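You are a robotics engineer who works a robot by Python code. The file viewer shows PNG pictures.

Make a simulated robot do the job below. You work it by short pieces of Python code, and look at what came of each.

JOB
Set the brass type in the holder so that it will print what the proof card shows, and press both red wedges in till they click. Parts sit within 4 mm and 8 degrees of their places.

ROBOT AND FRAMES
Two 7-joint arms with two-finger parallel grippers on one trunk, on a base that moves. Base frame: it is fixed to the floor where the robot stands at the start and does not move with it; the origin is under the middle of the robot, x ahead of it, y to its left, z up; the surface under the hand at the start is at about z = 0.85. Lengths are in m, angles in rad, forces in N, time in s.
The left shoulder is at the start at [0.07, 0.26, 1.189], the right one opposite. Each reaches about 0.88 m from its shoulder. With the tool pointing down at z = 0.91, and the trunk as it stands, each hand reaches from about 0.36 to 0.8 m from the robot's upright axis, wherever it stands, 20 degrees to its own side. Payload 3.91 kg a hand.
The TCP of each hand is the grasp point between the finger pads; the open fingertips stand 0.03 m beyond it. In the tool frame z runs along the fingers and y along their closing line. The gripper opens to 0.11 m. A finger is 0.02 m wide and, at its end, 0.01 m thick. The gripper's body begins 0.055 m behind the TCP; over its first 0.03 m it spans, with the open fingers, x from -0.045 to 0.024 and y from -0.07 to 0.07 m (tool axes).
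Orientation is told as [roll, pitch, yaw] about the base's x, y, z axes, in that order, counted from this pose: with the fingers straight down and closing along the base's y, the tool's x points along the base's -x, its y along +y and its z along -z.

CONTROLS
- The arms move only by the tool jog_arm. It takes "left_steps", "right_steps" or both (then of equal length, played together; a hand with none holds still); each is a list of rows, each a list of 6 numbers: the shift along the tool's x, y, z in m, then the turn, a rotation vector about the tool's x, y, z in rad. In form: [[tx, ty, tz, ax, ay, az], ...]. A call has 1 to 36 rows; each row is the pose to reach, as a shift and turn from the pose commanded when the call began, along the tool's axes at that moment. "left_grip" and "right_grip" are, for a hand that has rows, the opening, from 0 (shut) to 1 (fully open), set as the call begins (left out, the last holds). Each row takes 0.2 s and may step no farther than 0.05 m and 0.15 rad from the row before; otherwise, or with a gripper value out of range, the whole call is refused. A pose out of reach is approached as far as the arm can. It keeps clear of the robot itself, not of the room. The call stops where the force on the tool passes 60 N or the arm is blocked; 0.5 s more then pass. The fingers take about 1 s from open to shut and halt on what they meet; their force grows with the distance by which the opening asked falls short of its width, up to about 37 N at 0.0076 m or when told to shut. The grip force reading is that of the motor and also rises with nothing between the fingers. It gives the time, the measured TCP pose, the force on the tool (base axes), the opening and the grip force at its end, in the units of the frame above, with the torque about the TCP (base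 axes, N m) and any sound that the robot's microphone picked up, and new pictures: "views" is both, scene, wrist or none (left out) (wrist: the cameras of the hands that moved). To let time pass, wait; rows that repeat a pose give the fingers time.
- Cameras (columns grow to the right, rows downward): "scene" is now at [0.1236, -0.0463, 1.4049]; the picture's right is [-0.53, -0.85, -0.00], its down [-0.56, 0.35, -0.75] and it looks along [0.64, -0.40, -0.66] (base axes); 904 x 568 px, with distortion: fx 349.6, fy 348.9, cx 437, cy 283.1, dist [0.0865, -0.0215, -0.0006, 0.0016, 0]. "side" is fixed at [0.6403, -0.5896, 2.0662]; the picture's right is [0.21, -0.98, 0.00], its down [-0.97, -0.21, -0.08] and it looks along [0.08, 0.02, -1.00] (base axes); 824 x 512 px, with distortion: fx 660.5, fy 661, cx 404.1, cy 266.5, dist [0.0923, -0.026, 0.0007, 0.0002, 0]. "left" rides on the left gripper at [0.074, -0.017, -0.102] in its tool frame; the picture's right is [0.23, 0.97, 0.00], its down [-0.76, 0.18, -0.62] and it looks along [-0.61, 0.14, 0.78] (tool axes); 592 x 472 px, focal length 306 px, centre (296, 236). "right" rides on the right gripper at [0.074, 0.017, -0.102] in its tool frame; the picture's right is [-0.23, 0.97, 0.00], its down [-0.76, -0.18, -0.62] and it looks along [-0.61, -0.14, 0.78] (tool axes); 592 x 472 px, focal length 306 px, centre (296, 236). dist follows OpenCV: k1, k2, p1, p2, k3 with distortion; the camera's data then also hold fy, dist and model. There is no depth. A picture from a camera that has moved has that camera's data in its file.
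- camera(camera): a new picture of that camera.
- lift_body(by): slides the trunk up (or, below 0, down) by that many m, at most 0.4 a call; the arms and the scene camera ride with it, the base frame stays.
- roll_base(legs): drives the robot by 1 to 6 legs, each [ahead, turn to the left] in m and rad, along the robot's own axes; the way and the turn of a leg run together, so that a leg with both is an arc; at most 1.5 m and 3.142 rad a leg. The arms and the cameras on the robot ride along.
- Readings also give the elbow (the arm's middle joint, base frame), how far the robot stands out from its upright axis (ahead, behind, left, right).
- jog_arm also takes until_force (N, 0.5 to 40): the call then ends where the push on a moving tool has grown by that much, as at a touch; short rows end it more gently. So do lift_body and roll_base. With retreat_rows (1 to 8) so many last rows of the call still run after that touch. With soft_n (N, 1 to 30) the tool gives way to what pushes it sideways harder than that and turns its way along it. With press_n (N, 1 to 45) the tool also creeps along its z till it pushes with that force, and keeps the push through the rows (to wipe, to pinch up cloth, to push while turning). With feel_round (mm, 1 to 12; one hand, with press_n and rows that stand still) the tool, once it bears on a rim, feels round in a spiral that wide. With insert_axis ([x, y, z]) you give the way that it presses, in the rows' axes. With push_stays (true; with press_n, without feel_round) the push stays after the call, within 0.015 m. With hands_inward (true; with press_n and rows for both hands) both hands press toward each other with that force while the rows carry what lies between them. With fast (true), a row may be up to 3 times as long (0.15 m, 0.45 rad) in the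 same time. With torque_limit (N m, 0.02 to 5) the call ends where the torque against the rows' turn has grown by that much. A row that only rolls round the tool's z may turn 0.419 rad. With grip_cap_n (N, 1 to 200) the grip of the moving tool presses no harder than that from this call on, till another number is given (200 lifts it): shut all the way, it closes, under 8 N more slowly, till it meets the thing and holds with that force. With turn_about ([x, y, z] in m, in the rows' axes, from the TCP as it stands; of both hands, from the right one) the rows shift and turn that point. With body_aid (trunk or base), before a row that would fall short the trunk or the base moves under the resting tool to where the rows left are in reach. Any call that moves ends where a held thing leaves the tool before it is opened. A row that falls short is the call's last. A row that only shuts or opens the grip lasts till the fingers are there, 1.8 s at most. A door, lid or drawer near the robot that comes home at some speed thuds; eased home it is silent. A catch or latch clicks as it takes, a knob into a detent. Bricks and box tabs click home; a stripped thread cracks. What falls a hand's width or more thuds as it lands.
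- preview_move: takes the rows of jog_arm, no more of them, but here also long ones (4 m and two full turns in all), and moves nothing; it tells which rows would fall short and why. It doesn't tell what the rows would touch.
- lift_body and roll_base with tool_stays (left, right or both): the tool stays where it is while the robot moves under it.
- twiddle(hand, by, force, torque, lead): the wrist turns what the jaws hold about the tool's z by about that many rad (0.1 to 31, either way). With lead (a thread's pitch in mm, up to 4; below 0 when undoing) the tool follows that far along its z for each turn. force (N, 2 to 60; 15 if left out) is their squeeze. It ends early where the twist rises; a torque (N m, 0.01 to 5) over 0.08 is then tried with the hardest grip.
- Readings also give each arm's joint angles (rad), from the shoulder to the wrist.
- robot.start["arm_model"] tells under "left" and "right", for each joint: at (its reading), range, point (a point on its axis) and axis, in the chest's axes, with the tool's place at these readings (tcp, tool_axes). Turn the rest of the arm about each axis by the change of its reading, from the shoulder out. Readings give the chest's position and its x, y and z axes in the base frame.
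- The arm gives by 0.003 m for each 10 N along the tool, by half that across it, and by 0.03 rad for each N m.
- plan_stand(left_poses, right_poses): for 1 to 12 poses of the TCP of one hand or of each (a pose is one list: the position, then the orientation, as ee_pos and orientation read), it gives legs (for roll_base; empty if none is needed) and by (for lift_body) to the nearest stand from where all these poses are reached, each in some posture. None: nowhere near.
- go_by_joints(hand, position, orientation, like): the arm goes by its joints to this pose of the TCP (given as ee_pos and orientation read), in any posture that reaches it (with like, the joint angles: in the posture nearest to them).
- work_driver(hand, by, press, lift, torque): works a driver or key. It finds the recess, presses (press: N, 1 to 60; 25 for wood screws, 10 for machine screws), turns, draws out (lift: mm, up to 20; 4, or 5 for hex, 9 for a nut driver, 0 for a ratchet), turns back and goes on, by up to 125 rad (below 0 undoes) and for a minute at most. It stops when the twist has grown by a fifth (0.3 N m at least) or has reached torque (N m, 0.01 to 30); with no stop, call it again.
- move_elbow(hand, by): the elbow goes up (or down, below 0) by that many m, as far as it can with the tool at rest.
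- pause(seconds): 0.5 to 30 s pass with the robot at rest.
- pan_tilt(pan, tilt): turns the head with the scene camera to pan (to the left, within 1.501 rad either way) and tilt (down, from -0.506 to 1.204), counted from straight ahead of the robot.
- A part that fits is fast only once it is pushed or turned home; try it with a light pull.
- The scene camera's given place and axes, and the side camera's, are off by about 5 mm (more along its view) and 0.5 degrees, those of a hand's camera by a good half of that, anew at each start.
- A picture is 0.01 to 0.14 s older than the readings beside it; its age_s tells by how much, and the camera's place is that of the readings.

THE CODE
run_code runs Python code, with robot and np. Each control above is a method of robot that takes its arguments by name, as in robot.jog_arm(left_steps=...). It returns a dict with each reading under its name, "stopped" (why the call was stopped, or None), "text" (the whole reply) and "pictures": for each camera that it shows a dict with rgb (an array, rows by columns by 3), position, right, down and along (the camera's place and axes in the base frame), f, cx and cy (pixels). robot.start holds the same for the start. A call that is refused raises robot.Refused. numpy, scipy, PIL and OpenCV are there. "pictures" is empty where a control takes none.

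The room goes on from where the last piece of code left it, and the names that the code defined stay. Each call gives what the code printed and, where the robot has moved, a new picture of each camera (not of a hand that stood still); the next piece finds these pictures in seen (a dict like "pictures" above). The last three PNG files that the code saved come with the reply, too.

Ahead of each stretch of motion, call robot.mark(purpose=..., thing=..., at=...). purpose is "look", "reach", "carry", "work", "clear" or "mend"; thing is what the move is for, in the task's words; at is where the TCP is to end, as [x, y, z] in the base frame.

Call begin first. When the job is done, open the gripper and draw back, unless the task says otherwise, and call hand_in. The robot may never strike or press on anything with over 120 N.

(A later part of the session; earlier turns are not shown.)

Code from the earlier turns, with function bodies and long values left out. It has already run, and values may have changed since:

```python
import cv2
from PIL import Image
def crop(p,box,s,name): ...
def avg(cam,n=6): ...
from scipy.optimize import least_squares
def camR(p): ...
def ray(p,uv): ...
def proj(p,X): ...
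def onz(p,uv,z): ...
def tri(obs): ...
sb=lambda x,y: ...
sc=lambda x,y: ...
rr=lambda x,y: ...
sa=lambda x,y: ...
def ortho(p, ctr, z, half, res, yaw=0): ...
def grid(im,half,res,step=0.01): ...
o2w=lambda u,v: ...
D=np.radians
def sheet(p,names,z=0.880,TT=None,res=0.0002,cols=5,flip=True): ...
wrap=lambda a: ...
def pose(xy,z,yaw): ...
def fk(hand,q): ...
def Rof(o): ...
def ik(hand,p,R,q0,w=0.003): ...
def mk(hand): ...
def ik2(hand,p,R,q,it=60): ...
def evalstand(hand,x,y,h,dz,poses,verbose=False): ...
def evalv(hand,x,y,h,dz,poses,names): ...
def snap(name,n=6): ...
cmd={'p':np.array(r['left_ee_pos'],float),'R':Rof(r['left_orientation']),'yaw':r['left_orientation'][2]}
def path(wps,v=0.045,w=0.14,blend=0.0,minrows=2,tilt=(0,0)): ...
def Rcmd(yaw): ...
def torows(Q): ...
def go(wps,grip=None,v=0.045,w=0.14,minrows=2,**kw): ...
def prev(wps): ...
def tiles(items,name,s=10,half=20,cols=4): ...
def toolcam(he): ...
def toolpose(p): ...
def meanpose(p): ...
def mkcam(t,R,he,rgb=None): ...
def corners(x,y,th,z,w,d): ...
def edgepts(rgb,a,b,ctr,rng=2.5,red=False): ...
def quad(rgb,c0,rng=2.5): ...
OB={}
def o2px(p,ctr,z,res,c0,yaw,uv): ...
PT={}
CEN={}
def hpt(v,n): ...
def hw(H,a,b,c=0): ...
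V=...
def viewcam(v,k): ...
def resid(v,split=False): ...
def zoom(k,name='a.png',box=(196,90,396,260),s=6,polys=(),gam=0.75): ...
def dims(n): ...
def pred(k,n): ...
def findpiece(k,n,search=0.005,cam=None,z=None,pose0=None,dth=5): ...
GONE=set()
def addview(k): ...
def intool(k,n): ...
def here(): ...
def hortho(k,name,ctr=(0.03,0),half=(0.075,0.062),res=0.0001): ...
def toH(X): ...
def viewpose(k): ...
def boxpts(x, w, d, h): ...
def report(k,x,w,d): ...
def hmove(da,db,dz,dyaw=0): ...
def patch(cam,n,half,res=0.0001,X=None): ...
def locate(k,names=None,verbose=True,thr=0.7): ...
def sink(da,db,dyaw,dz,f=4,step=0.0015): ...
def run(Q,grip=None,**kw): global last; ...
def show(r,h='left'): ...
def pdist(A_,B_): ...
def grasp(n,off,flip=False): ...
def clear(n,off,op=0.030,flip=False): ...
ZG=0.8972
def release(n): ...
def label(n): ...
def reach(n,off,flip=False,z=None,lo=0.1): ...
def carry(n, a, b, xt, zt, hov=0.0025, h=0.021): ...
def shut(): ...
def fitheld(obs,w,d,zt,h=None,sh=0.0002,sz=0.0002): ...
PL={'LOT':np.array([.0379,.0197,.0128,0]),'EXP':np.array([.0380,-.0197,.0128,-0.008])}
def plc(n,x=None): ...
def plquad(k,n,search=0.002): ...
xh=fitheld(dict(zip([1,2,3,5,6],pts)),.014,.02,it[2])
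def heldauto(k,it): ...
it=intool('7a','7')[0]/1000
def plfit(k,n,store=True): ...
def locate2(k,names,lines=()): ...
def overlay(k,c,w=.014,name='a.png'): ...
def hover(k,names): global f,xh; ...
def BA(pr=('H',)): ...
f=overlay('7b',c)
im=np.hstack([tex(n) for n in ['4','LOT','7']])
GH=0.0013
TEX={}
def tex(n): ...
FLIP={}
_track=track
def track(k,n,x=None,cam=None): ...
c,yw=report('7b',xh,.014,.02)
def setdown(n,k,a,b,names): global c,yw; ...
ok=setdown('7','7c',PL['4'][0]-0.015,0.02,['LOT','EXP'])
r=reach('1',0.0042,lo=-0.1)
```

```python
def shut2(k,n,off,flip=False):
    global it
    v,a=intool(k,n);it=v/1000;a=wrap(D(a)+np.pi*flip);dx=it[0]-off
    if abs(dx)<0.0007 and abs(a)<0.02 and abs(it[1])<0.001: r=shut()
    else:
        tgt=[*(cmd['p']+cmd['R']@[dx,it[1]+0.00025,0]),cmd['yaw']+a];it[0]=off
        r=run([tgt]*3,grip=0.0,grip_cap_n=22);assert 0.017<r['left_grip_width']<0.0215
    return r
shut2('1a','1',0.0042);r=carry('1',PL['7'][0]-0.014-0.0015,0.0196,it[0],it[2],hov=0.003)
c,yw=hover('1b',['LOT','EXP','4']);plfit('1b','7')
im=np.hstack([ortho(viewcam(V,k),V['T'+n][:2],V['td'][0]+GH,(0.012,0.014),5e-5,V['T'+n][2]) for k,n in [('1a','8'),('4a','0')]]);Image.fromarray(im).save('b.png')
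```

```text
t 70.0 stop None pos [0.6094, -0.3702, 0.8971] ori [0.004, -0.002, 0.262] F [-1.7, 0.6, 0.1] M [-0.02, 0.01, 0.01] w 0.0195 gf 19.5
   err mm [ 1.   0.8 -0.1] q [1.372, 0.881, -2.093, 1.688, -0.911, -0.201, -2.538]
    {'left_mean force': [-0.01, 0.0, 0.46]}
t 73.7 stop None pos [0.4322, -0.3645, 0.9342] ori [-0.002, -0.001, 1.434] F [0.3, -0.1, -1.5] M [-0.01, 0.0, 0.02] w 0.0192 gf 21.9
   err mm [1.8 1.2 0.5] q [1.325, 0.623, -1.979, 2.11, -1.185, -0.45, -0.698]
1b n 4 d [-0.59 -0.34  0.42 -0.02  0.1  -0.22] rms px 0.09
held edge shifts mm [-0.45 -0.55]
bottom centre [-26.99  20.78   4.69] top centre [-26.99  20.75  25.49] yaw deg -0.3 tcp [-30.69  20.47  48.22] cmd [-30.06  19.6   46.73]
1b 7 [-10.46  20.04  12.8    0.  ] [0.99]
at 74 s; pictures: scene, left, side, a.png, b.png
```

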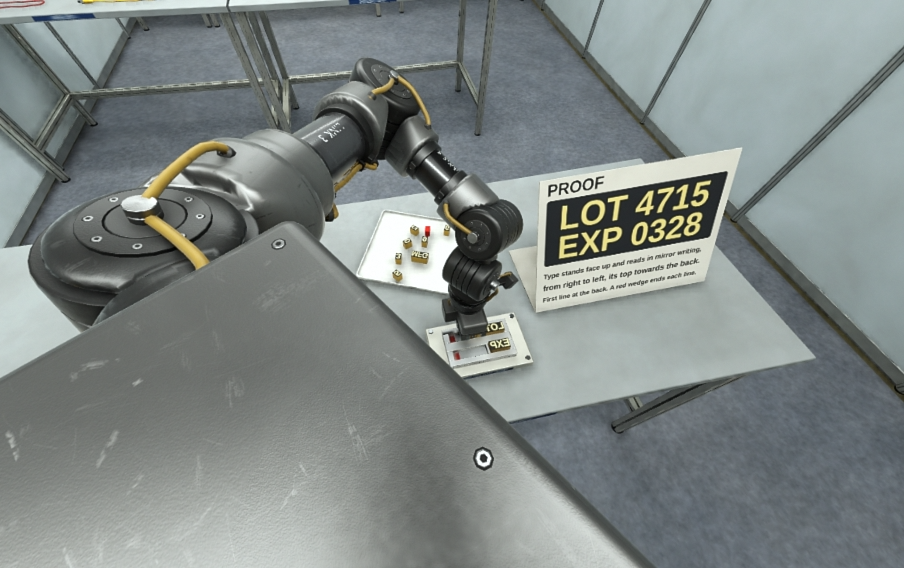

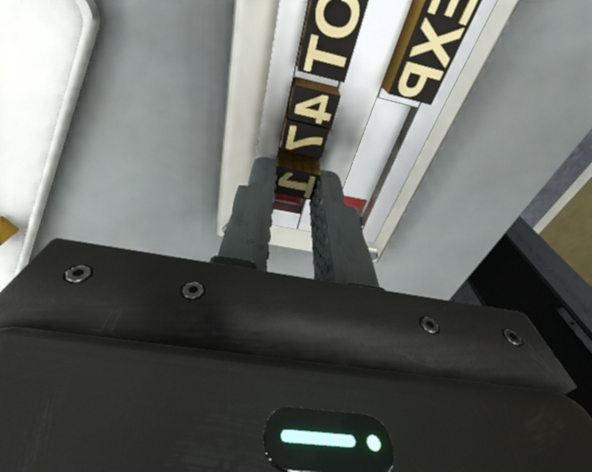

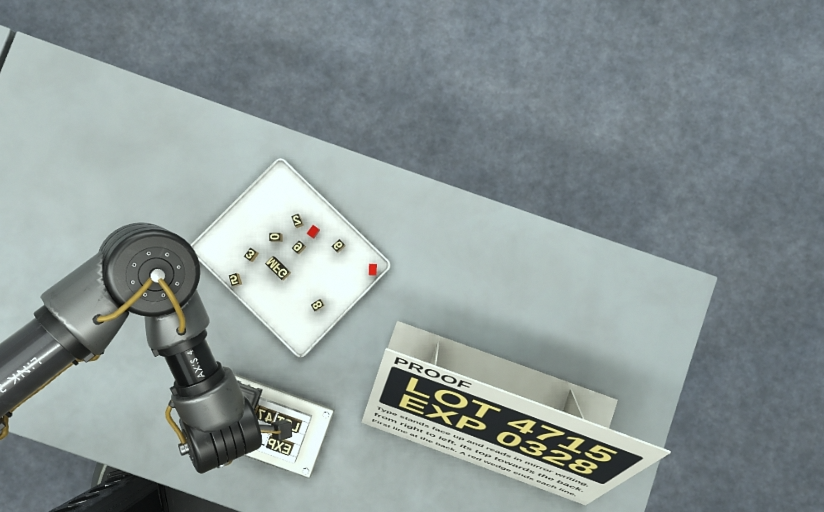

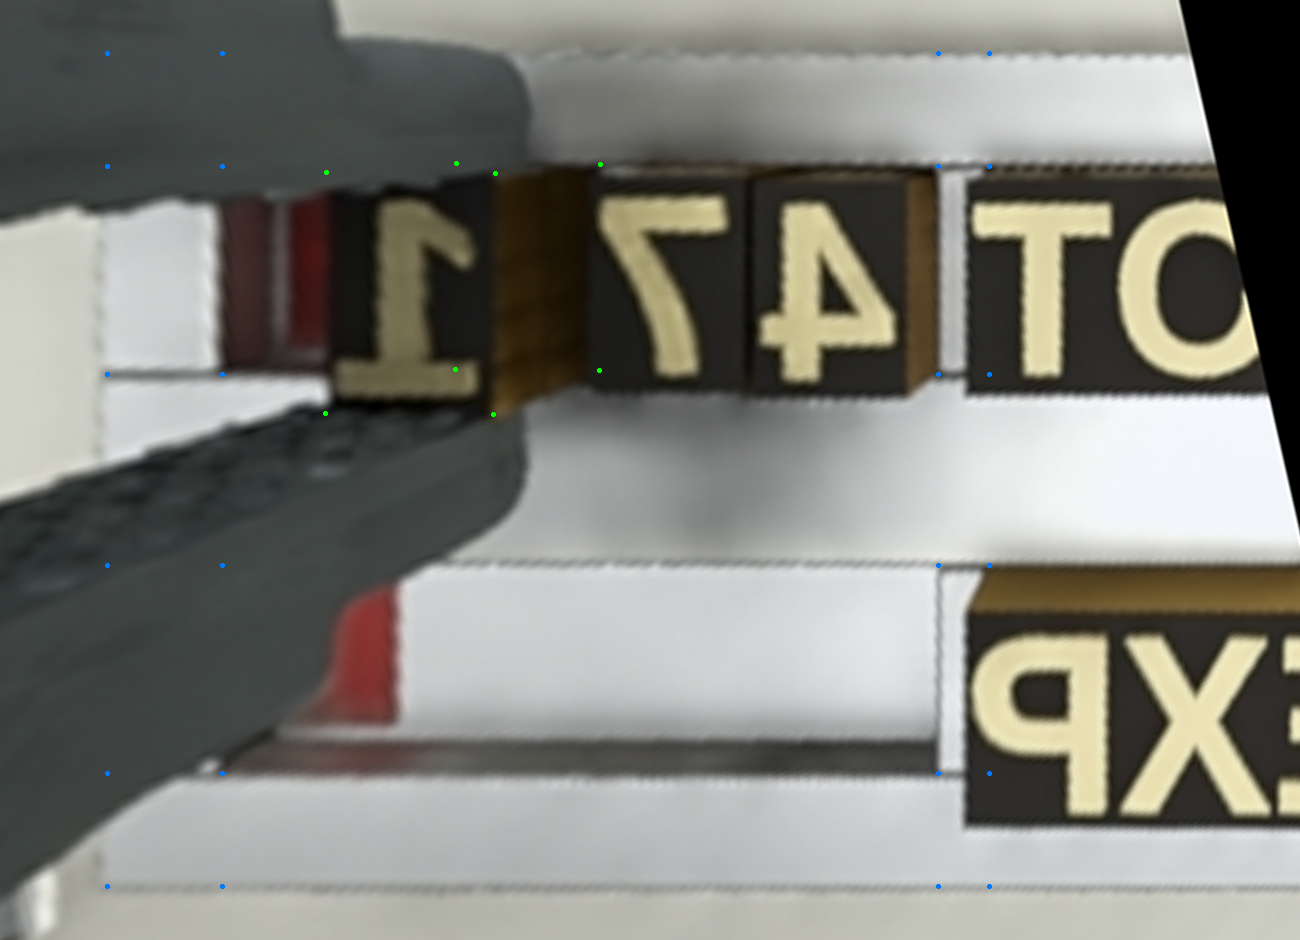

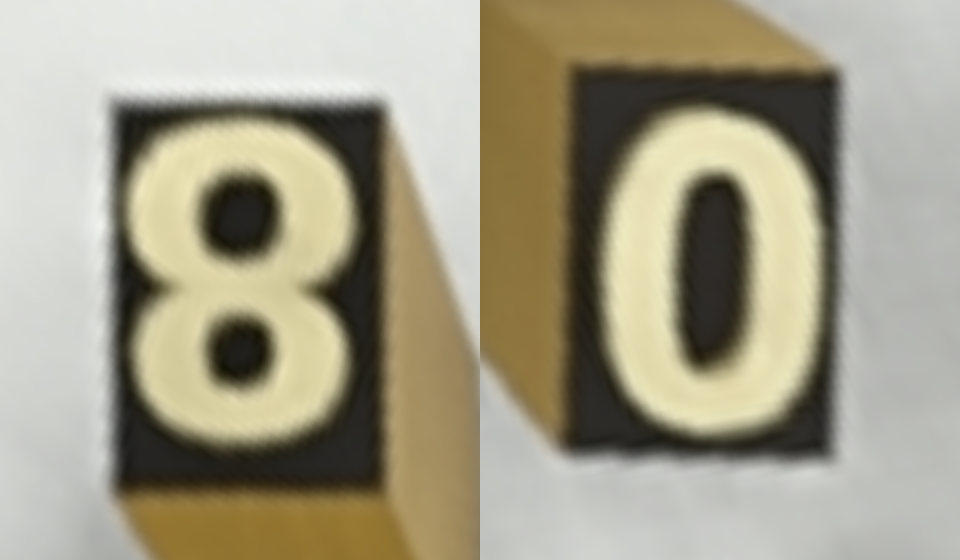

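```python
FLIP['8']=1;FLIP['0']=1
ok=setdown('1','1c',PL['7'][0]-0.015,0.02,['LOT','EXP','4']);print(ok)
def pv(n,off,psi,flip=False):
    g,th=grasp(n,off,flip);c_=cmd['p'];y0=cmd['yaw']
    Q=[[c_[0],c_[1],0.95,y0]]+[[*(c_[:2]+(g-c_[:2])*s),0.96,y0+(psi-y0)*s] for s in np.linspace(.1,1,10)]+[[*g,ZG,psi]]
    print(n,np.degrees(psi),robot.preview_move(left_steps=torows(np.array(Q)))['text'])
pv('5',.0042,V['T5'][2]+np.pi/2+2*np.pi)
```

```text
t 76.5 stop stopped in row 11 (left hand): the force on the tool changed by as much as was asked; the commanded pose now l pos [0.4305, -0.3672, 0.9217] ori [-0.002, -0.001, 1.434] F [1.3, 0.4, 1.4] M [-0.01, 0.01, 0.03] w 0.0192 gf 21.2
   err mm [ 1.1 -0.1  0. ] q [1.309, 0.609, -2.002, 2.073, -1.147, -0.463, -0.728]
1c n 4 d [-0.45  0.47  0.63 -0.03  0.07 -0.15] rms px 0.11
bottom centre [-25.23  19.79  -8.14] top centre [-25.22  19.75  12.66] yaw deg -0.31 tcp [-28.92  19.48  35.39] cmd [-28.54  18.82  34.75]
True
5 298.2397210664144 every row is in reach
at 77 s; pictures: scene, left, side
```

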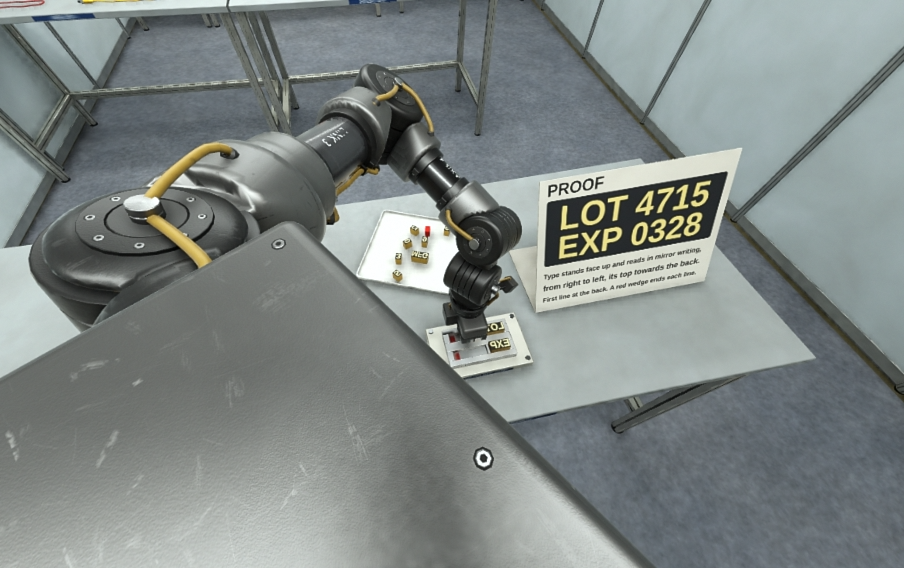

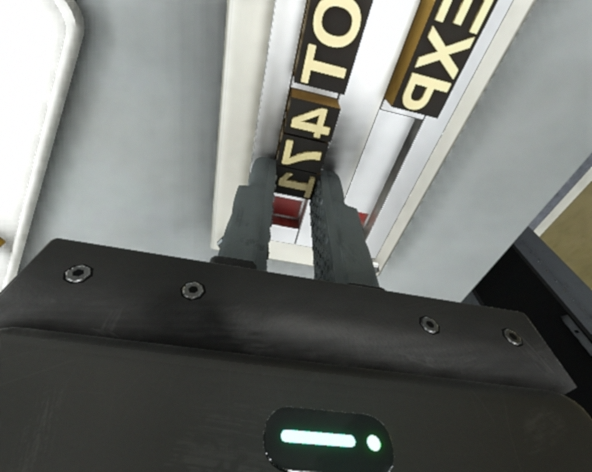

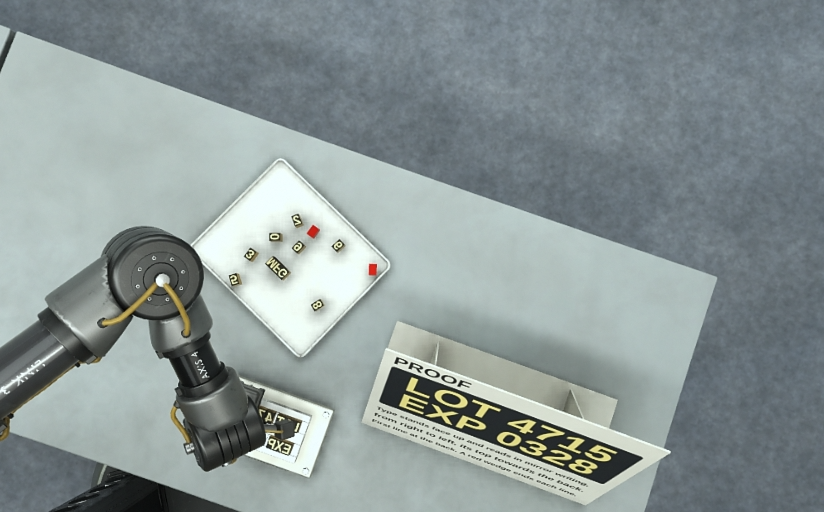

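```python
ty=np.arctan2(-0.531,0.847)
rows=[]
for z in (0.858,0.862,0.866):
    rows.append(np.hstack([ortho(viewcam(V,k),cc,z,(0.012,0.012),1e-4,ty) for k,cc in [('s3',(0.652,-0.232)),('s2',(0.652,-0.232)),('1a',(0.652-0.531*.1,-0.232-0.847*.1)),('1a',(0.652-0.531*.17,-0.232-0.847*.17)),('1b',(0.652-0.531*.17,-0.232-0.847*.17)),('1b',(0.652-0.531*.1,-0.232-0.847*.1))]]))
Image.fromarray(np.vstack(rows)).save('a.png')
```

```text
at 77 s; pictures: a.png
```

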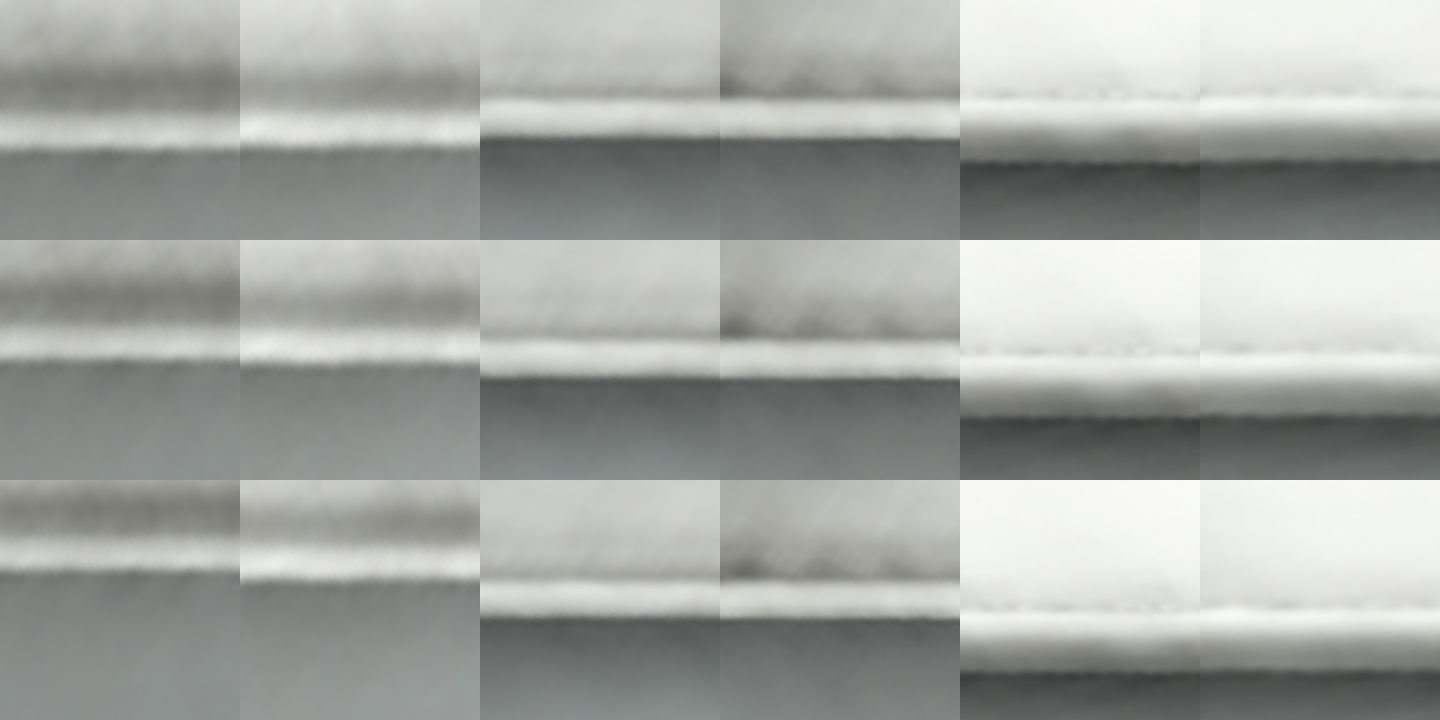

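```python
def reach(n,off,flip=False,z=None,lo=0.1,grip=None):
    g,th=grasp(n,off,flip);psi=(th+np.pi/2-lo)%(2*np.pi)+lo;c=cmd['p'].copy();y0=cmd['yaw'];z=z or ZG
    robot.mark(purpose='reach',thing=label(n),at=[g[0],g[1],z])
    mid=(c[:2]+g)/2;mid[1]=max(mid[1],-0.42)
    Q1=path([[c[0],c[1],c[2]+0.018,y0],[*mid,0.962,(y0+psi)/2],[*g,0.922,psi]],v=0.04,w=0.147)
    Q1=np.vstack([[c[0],c[1],c[2]+0.006,y0],Q1])
    Q2=[[*g,zz,psi] for zz in (0.912,0.902) if zz>z+0.002]+[[*g,z,psi]]
    print('rows',len(Q1)+len(Q2));return run(np.vstack([Q1,Q2]),grip)
def carry(n,a,b,xt,zt,hov=0.003,h=0.021):
    g=hw(V['H'],a-xt,b);Y=V['H'][3]+np.pi/2;c=cmd['p'].copy();y0=cmd['yaw'];z=g[2]+zt+h+hov
    robot.mark(purpose='carry',thing=label(n),at=[g[0],g[1],z-hov-0.008])
    mid=(c[:2]+g[:2])/2;mid[1]=max(mid[1],-0.42)
    Q1=path([[c[0],c[1],c[2]+0.028,y0],[*mid,0.968,(y0+Y)/2],[g[0],g[1],0.956,Y]],v=0.04,w=0.147)
    Q1=np.vstack([[c[0],c[1],c[2]+0.005,y0],Q1])
    Q2=[[g[0],g[1],z+d,Y] for d in (0.014,0.005,0) if z+d<0.953 or d==0]
    print('rows',len(Q1)+len(Q2));GONE.add(n);return run(np.vstack([Q1,Q2]))
r=release('brass type 1');assert r['left_grip_width']>0.026
r=reach('5',0.0044);p=snap('5a');addview('5a');BA(('H','he'));print(intool('5a','5'))
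```

```text
t 77.1 stop None pos [0.4304, -0.3674, 0.9216] ori [-0.002, -0.001, 1.434] F [0.0, 1.0, -0.2] M [0.0, -0.03, 0.0] w 0.0301 gf 0.1
   err mm [ 1.  -0.3 -0.1] q [1.309, 0.609, -2.002, 2.072, -1.147, -0.463, -0.728]
    {'left_mean force': [0.29, 0.2, 0.01]}
rows 32
t 84.0 stop None pos [0.6479, -0.283, 0.898] ori [0.002, 0.002, -1.083] F [-0.4, -0.4, 0.6] M [-0.01, 0.04, 0.01] w 0.0301 gf 0.0
   err mm [0.5 1.4 0.8] q [1.154, 1.145, -1.827, 1.758, -0.969, -0.279, 2.178]
5a 5 [23, 40, 23, 25] 51 0.2 True
H [ 0.4071 -0.3929  0.8868 -0.131 ]
he [ 0.0726 -0.0162 -0.1032 -0.5752 -0.4537  1.2879]
{'he': 0.6, 'fgp': 0.26, 'fing': 0.45, 'view': 0.44, 'ob': 0.33, 'bot': 0.78, 'cen': 0.72, 'pt': 0.49, 'side': 0.47, 'x0': 0.5, 'x1': 0.19}
(array([ 4.37, -0.23, 22.63]), np.float64(0.15))
at 84 s; pictures: scene, left, side
```

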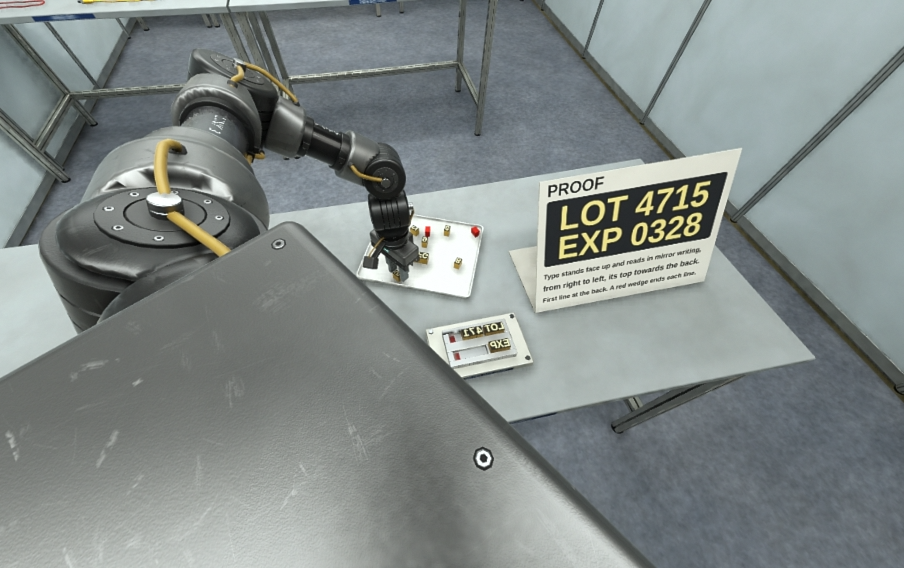

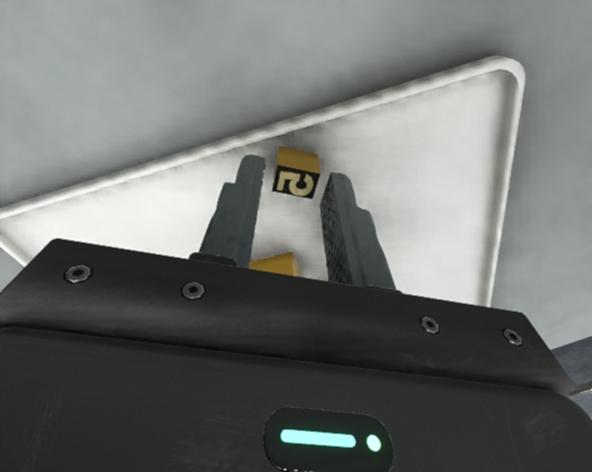

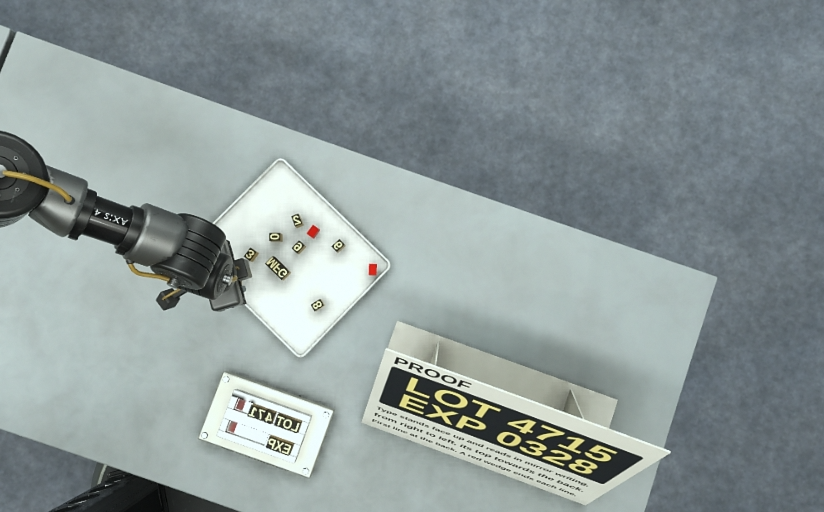

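```python
shut2('5a','5',0.0044);r=carry('5',PL['1'][0]-0.014-0.0012,0.0194,it[0],it[2],hov=0.0025)
c,yw=hover('5b',['LOT','EXP','4','7']);plfit('5b','1')
```

```text
t 84.9 stop None pos [0.6482, -0.2837, 0.8981] ori [0.002, 0.002, -1.083] F [0.2, 0.4, -0.2] M [-0.02, -0.05, 0.01] w 0.0193 gf 20.0
   err mm [0.8 0.7 0.9] q [1.155, 1.147, -1.827, 1.759, -0.972, -0.279, 2.178]
    {'left_mean force': [-0.01, 0.29, 0.13]}
rows 33
t 91.8 stop None pos [0.4333, -0.351, 0.9344] ori [-0.003, 0.001, 1.443] F [-0.4, 0.4, 0.5] M [0.02, 0.0, -0.02] w 0.0192 gf 20.4
   err mm [1.1 0.  1.4] q [1.3, 0.649, -1.972, 2.143, -1.196, -0.485, -0.682]
5b n 3 d [ 0.14  0.21  0.02 -0.04  0.1  -0.56] rms px 0.1
held edge shifts mm [0.1 0.4]
bottom centre [-40.59  19.99   3.02] top centre [-40.61  19.94  23.83] yaw deg 0.21 tcp [-45.26  19.61  46.46] cmd [-44.8   19.4   46.13]
5b 1 [-25.03  19.49  12.8    0.  ] [0.98]
at 92 s; pictures: scene, left, side, a.png
```

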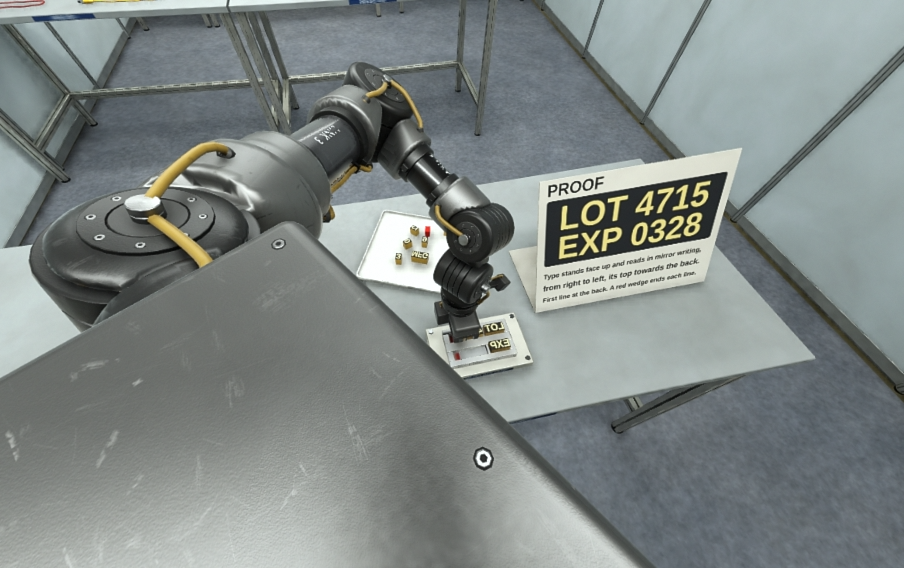

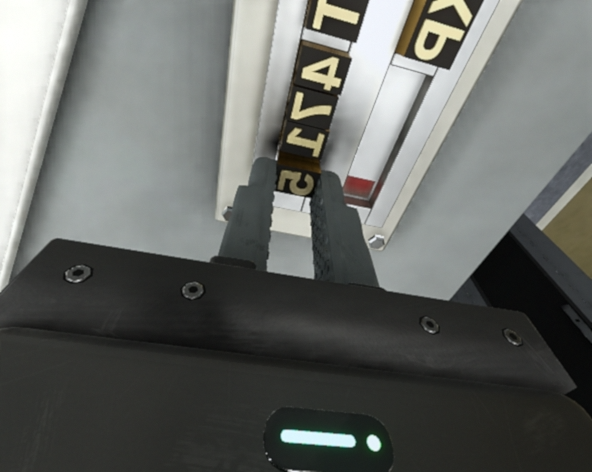

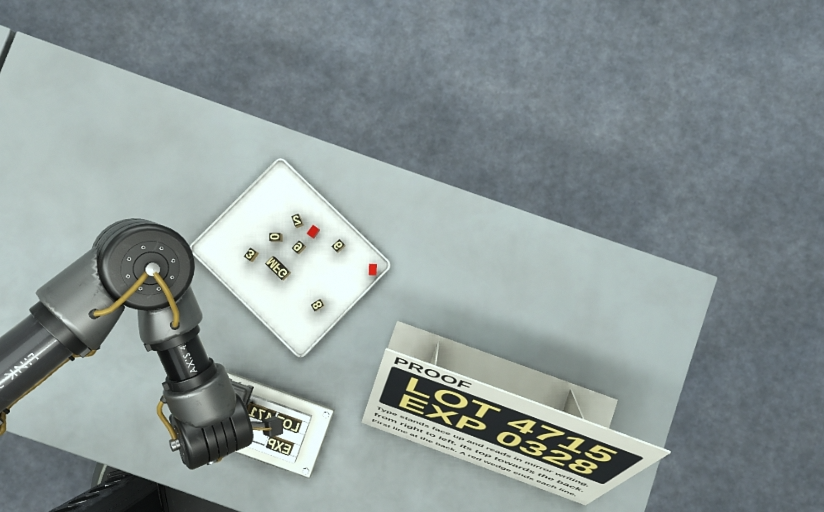

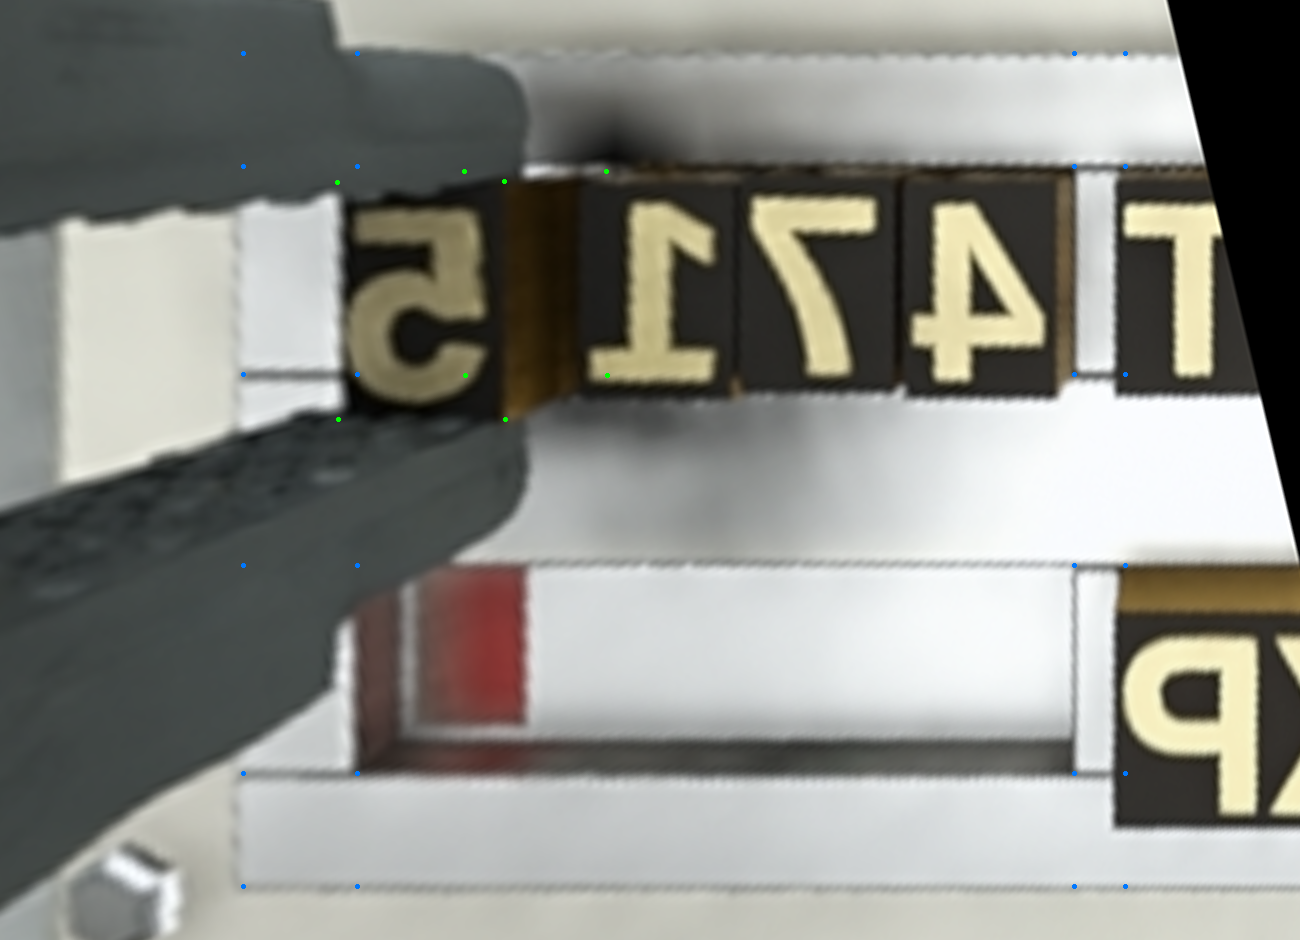

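```python
ok=setdown('5','5c',c[0]+0.0003,0.01995,['LOT','EXP','4','7']);assert ok
def closeup(n,k,row,fixed):
    global c,yw
    d=-0.0371-c[0]+0.0005;N=int(np.ceil(d/0.001));Q=[hmove(d*(i+1)/N,0,0.0002) for i in range(N)]
    robot.mark(purpose='work',thing='brass type '+n,at=[float(x) for x in Q[-1][:3]])
    r=run(Q,until_force=6)
    for i,m in enumerate(row):PL[m][0]=0.0049-0.014*i
    snap(k);locate2(k,fixed);c,yw=report(k,xh,.014,.02)
    for m in row:plfit(k,m)
    overlay(k,c)
closeup('5','5d',['4','7','1','5'],['LOT','EXP'])
```

```text
t 94.4 stop stopped in row 10 (left hand): the force on the tool changed by as much as was asked; the commanded pose now l pos [0.4327, -0.3519, 0.9209] ori [-0.002, 0.002, 1.443] F [-0.6, -0.3, 0.3] M [0.02, 0.0, 0.0] w 0.0192 gf 21.3
   err mm [ 0.6 -0.6  0. ] q [1.276, 0.648, -1.972, 2.114, -1.176, -0.499, -0.716]
5c n 3 d [-0.03  0.28  0.71 -0.04  0.06  0.01] rms px 0.08
bottom centre [-39.57  20.16  -7.63] top centre [-39.62  20.11  13.18] yaw deg 0.19 tcp [-44.29  19.79  35.8 ] cmd [-44.5   19.36  34.06]
t 95.4 stop None pos [0.4331, -0.3523, 0.9226] ori [-0.003, 0.001, 1.443] F [1.0, 0.1, -1.4] M [0.02, 0.03, -0.01] w 0.0192 gf 21.0
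   err mm [1.4 2.  1.5] q [1.276, 0.644, -1.972, 2.108, -1.176, -0.496, -0.716]
5d n 1 d [-0.36 -0.16  0.13 -0.02  0.03 -0.03] rms px 0.01
bottom centre [-38.55  19.85  -8.07] top centre [-38.57  19.78  12.74] yaw deg 0.23 tcp [-43.21  19.44  35.36] cmd [-41.53  19.36  34.26]
5d 4 [ 4.6  19.33 12.8   0.  ] [0.99]
5d 7 [-10.4   19.84  12.8    0.  ] [1.0]
5d 1 [-24.5   19.39  12.8    0.  ] [0.98]
5d 5 [-38.3   19.66  12.8    0.  ] [0.97]
at 95 s; pictures: scene, left, side, a.png
```

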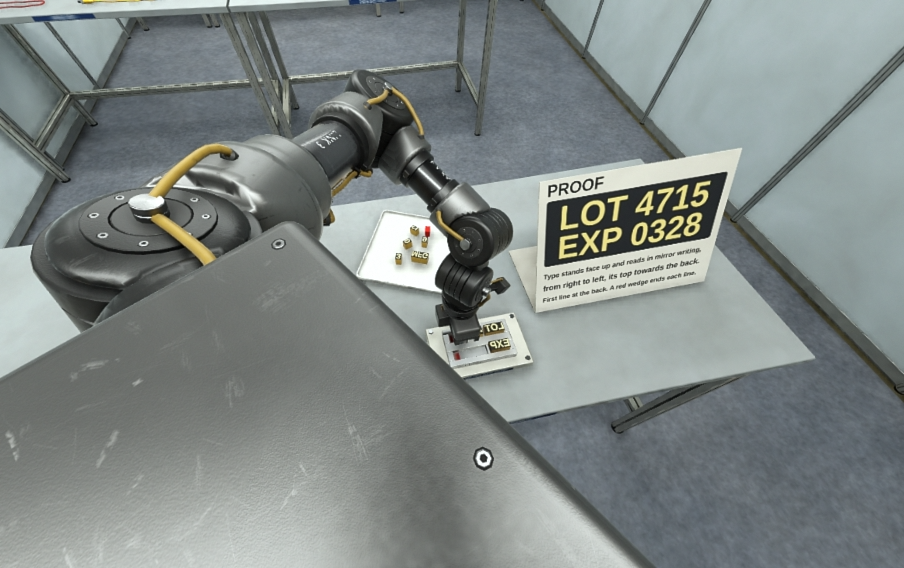

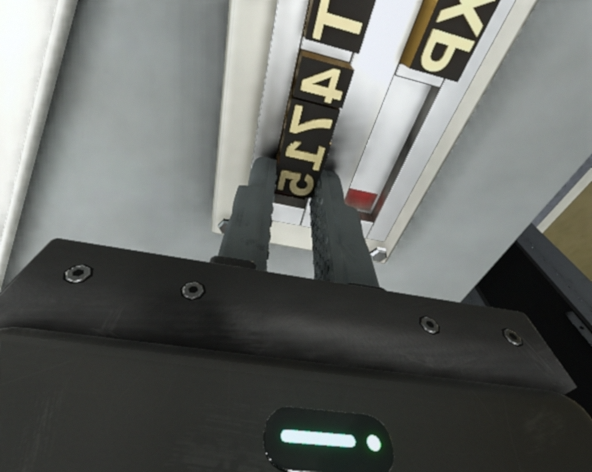

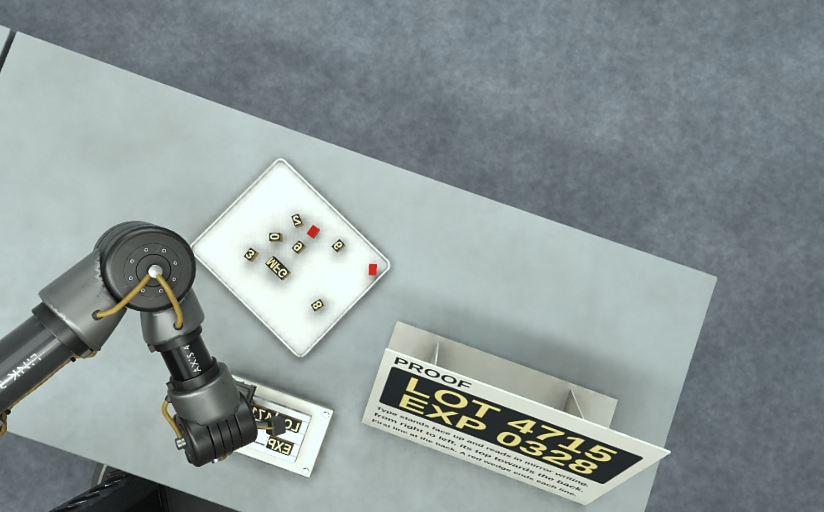

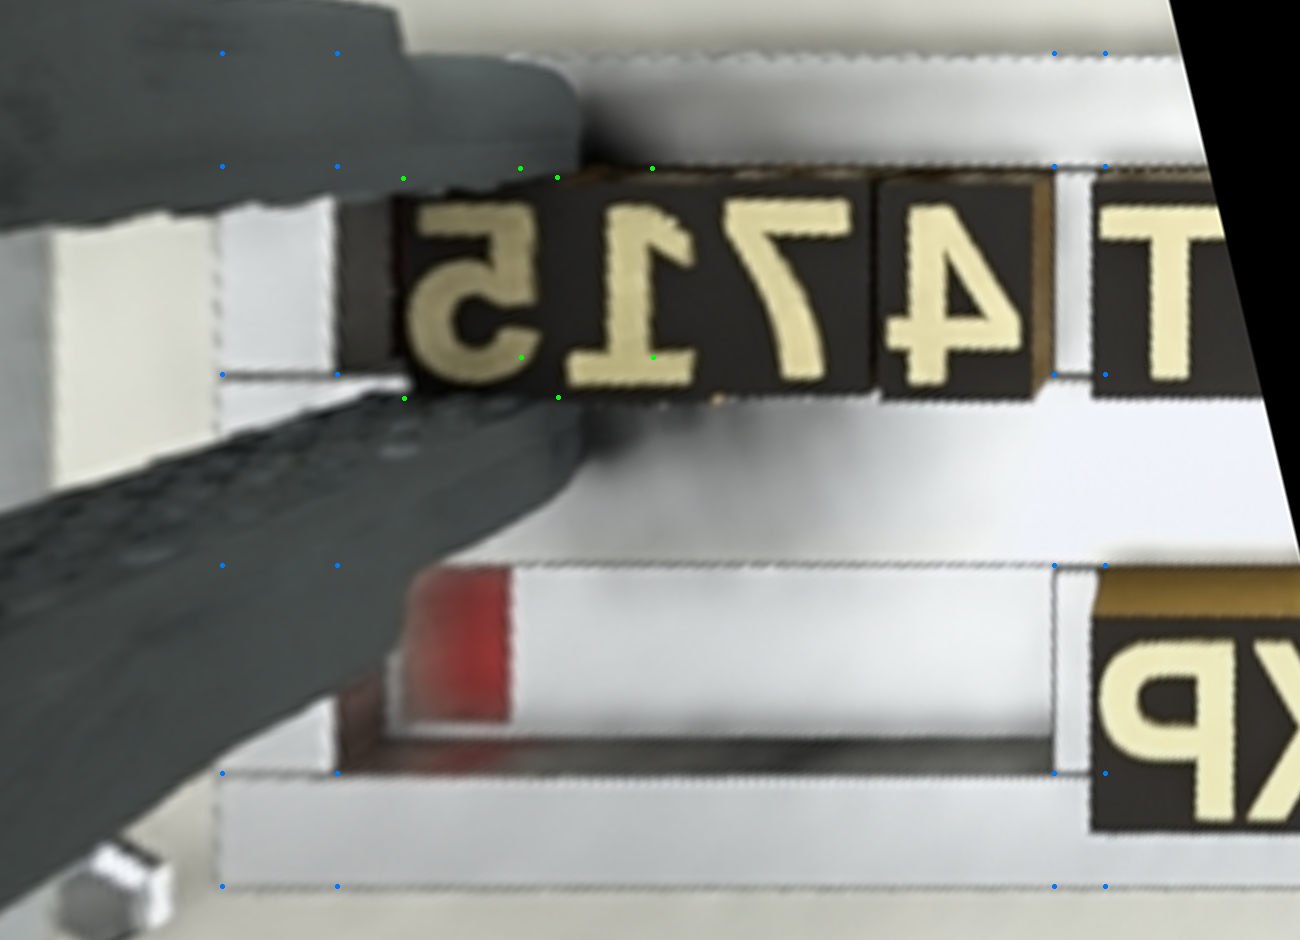

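```python
def closeup(n,k,row,fixed,extra=0.003,f=4):
    global c,yw
    d=-0.0371-c[0]+extra;N=int(np.ceil(d/0.0008));Q=[hmove(d*(i+1)/N,0,0) for i in range(N)]
    robot.mark(purpose='work',thing='brass type '+n,at=[float(x) for x in hmove(d-extra,0,0)[:3]])
    r=run(Q,until_force=f)
    for i,m in enumerate(row):PL[m][0]=0.0049-0.014*i
    snap(k);locate2(k,fixed);c,yw=report(k,xh,.014,.02)
    for m in row:plfit(k,m)
    overlay(k,c)
closeup('5','5e',['4','7','1','5'],['LOT','EXP'],extra=0.002)
```

```text
t 96.9 stop stopped in row 5 (left hand): the force on the tool changed by as much as was asked; the commanded pose now li pos [0.4326, -0.3533, 0.9206] ori [-0.003, 0.001, 1.443] F [0.4, 1.2, -1.2] M [0.03, 0.02, -0.04] w 0.0192 gf 20.8
   err mm [ 0.8 -0.1 -0.5] q [1.276, 0.642, -1.97, 2.105, -1.178, -0.492, -0.716]
5e n 1 d [-0.51 -0.54  0.13 -0.03  0.03 -0.01] rms px 0.01
bottom centre [-37.3   19.62  -8.5 ] top centre [-37.33  19.55  12.31] yaw deg 0.25 tcp [-41.99  19.21  34.93] cmd [-42.6   19.36  34.26]
5e 4 [ 4.8  19.23 12.8   0.  ] [0.99]
5e 7 [-9.2  19.74 12.8   0.  ] [1.0]
5e 1 [-23.1   19.19  12.8    0.  ] [0.98]
5e 5 [-36.8   19.46  12.8    0.  ] [0.97]
at 97 s; pictures: scene, side, a.png
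```

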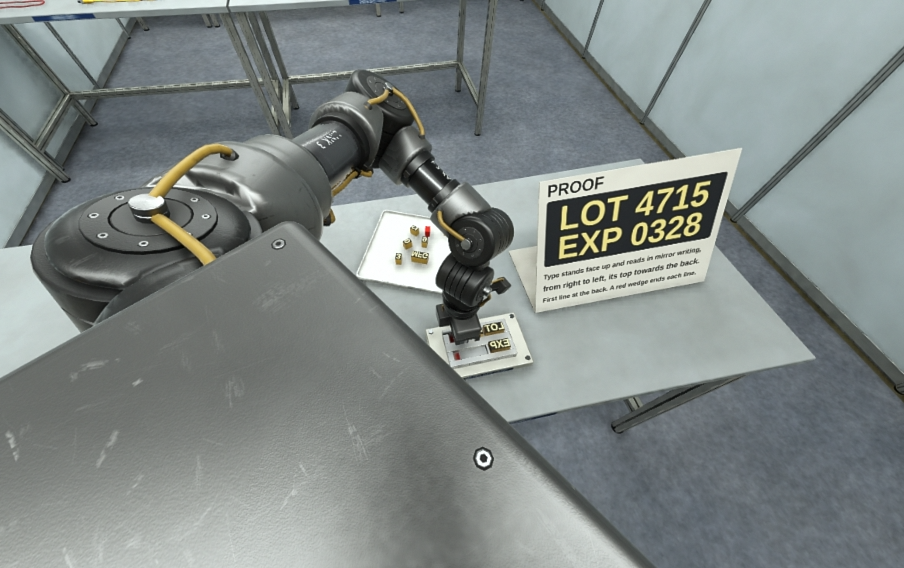

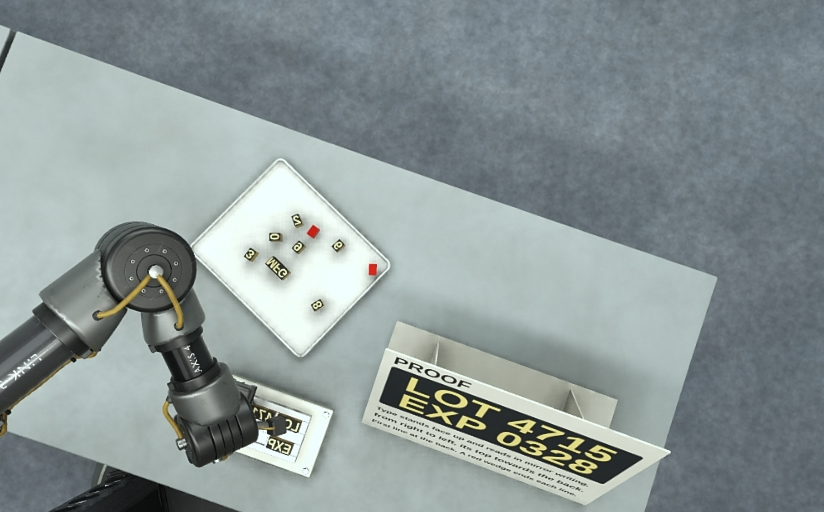

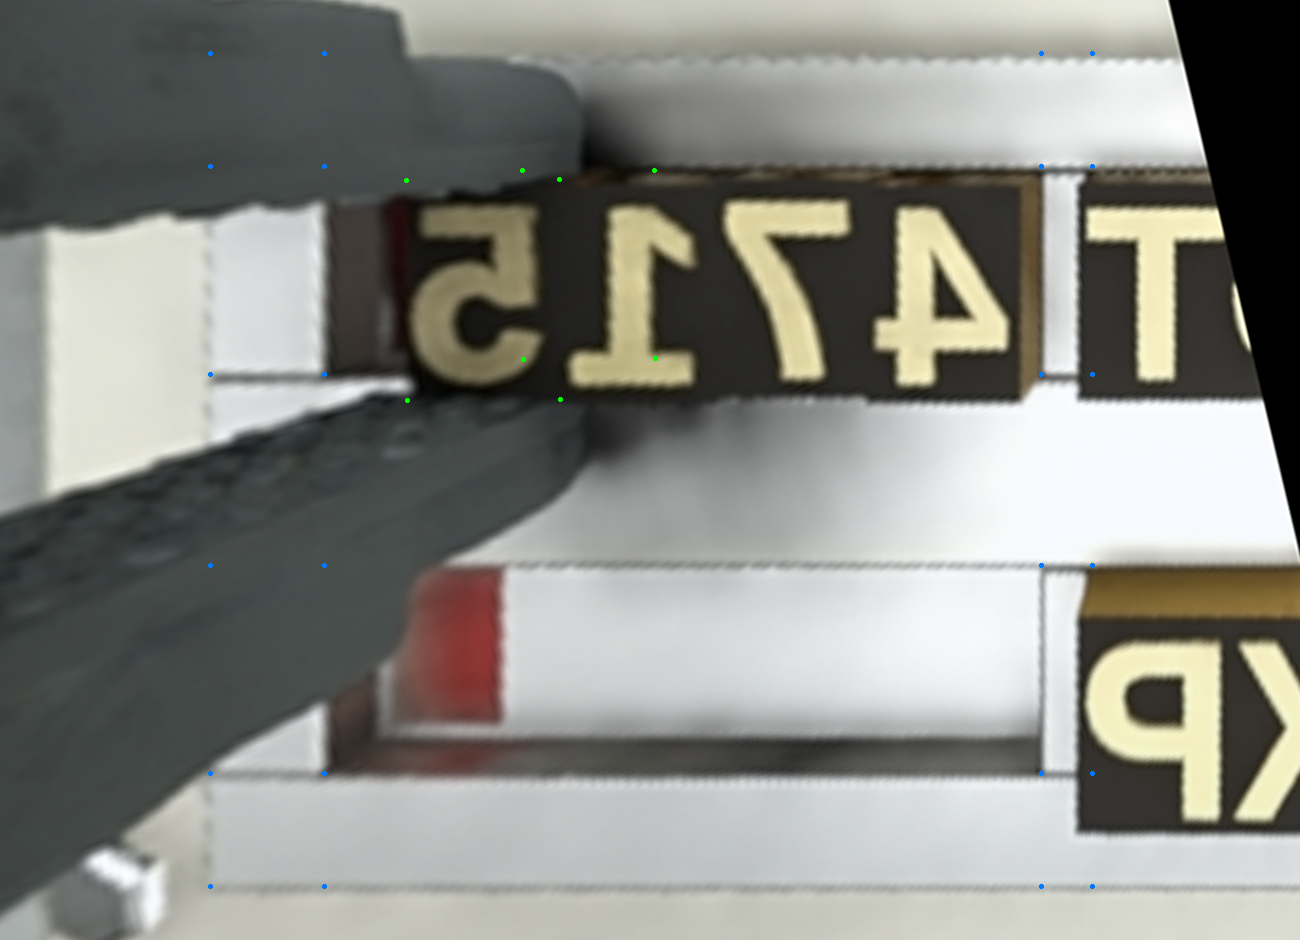

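```python
f=overlay('5e',c)
Lx,Ly,pi_,sw,ex,m_,n_=V['hd']
lines=[(f([(1060,170)])[0],1,pi_/2+sw/2),(f([(260,378)])[0],1,pi_/2-sw/2),(f([(600,566)])[0],1,-pi_/2+sw/2),(f([(1060,569)])[0],1,-pi_/2+sw/2),(f([(280,774)])[0],1,-pi_/2-sw/2),(f([(1043,660)])[0],0,m_),(f([(800,58)])[0],1,Ly-.0001),(f([(800,888)])[0],1,-Ly)]
locate2('5e',['EXP'],lines)
for m in '4715':plfit('5e',m)
q,ns,sc_,dv=findpiece('4a','0');print(ns,sc_,dv)
if sc_>35:OB['4a','0']=q;BA()
print(V['T0'],clear('0',0.003,flip=True))
r=release('brass type 5');assert r['left_grip_width']>0.026
r=reach('0',0.003,flip=True);p=snap('0a');addview('0a');BA();print(intool('0a','0'))
```

```text
5e n 1 d [-0.14 -0.62  0.8  -0.07 -0.1  -0.17] rms px 0.17
5e 4 [ 4.7  19.53 12.8   0.  ] [0.99]
5e 7 [-9.4  20.04 12.8   0.  ] [1.0]
5e 1 [-23.4   19.49  12.8    0.  ] [0.98]
5e 5 [-37.2   19.76  12.8    0.  ] [0.97]
[27, 19, 22, 40] 42.566338 0.5421567108742238
H [ 0.4071 -0.3929  0.8868 -0.131 ]
{'he': 0.61, 'fgp': 0.26, 'fing': 0.44, 'view': 0.44, 'ob': 0.33, 'bot': 0.77, 'cen': 0.72, 'pt': 0.49, 'side': 0.49, 'x0': 0.5, 'x1': 0.2}
[ 0.7357 -0.334  -1.3495] [(8.3, 'a'), (14.9, '3')]
t 97.7 stop None pos [0.4326, -0.3537, 0.9205] ori [-0.004, 0.0, 1.437] F [0.1, 0.0, -0.1] M [0.03, 0.0, 0.01] w 0.0299 gf 0.0
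   err mm [ 0.8 -0.5 -0.6] q [1.276, 0.641, -1.969, 2.105, -1.178, -0.492, -0.723]
    {'left_mean force': [0.25, 0.35, -0.08]}
rows 20
t 102.0 stop None pos [0.7336, -0.3367, 0.8998] ori [-0.001, -0.002, -2.919] F [-0.2, 0.6, 0.8] M [0.0, 0.01, -0.03] w 0.0299 gf 0.0
   err mm [ 0.9 -2.1  2.6] q [1.23, 1.025, -1.843, 1.344, -0.983, -0.049, 0.12]
0a 0 [23, 18, 23, 40] 52 0.3 True
H [ 0.4071 -0.3929  0.8869 -0.131 ]
{'he': 0.61, 'fgp': 0.26, 'fing': 0.45, 'view': 0.43, 'ob': 0.34, 'bot': 0.77, 'cen': 0.72, 'pt': 0.49, 'side': 0.49, 'x0': 0.5, 'x1': 0.2}
(array([ 3.42, -2.29, 23.53]), np.float64(179.92))
at 102 s; pictures: scene, left, side, a.png
```

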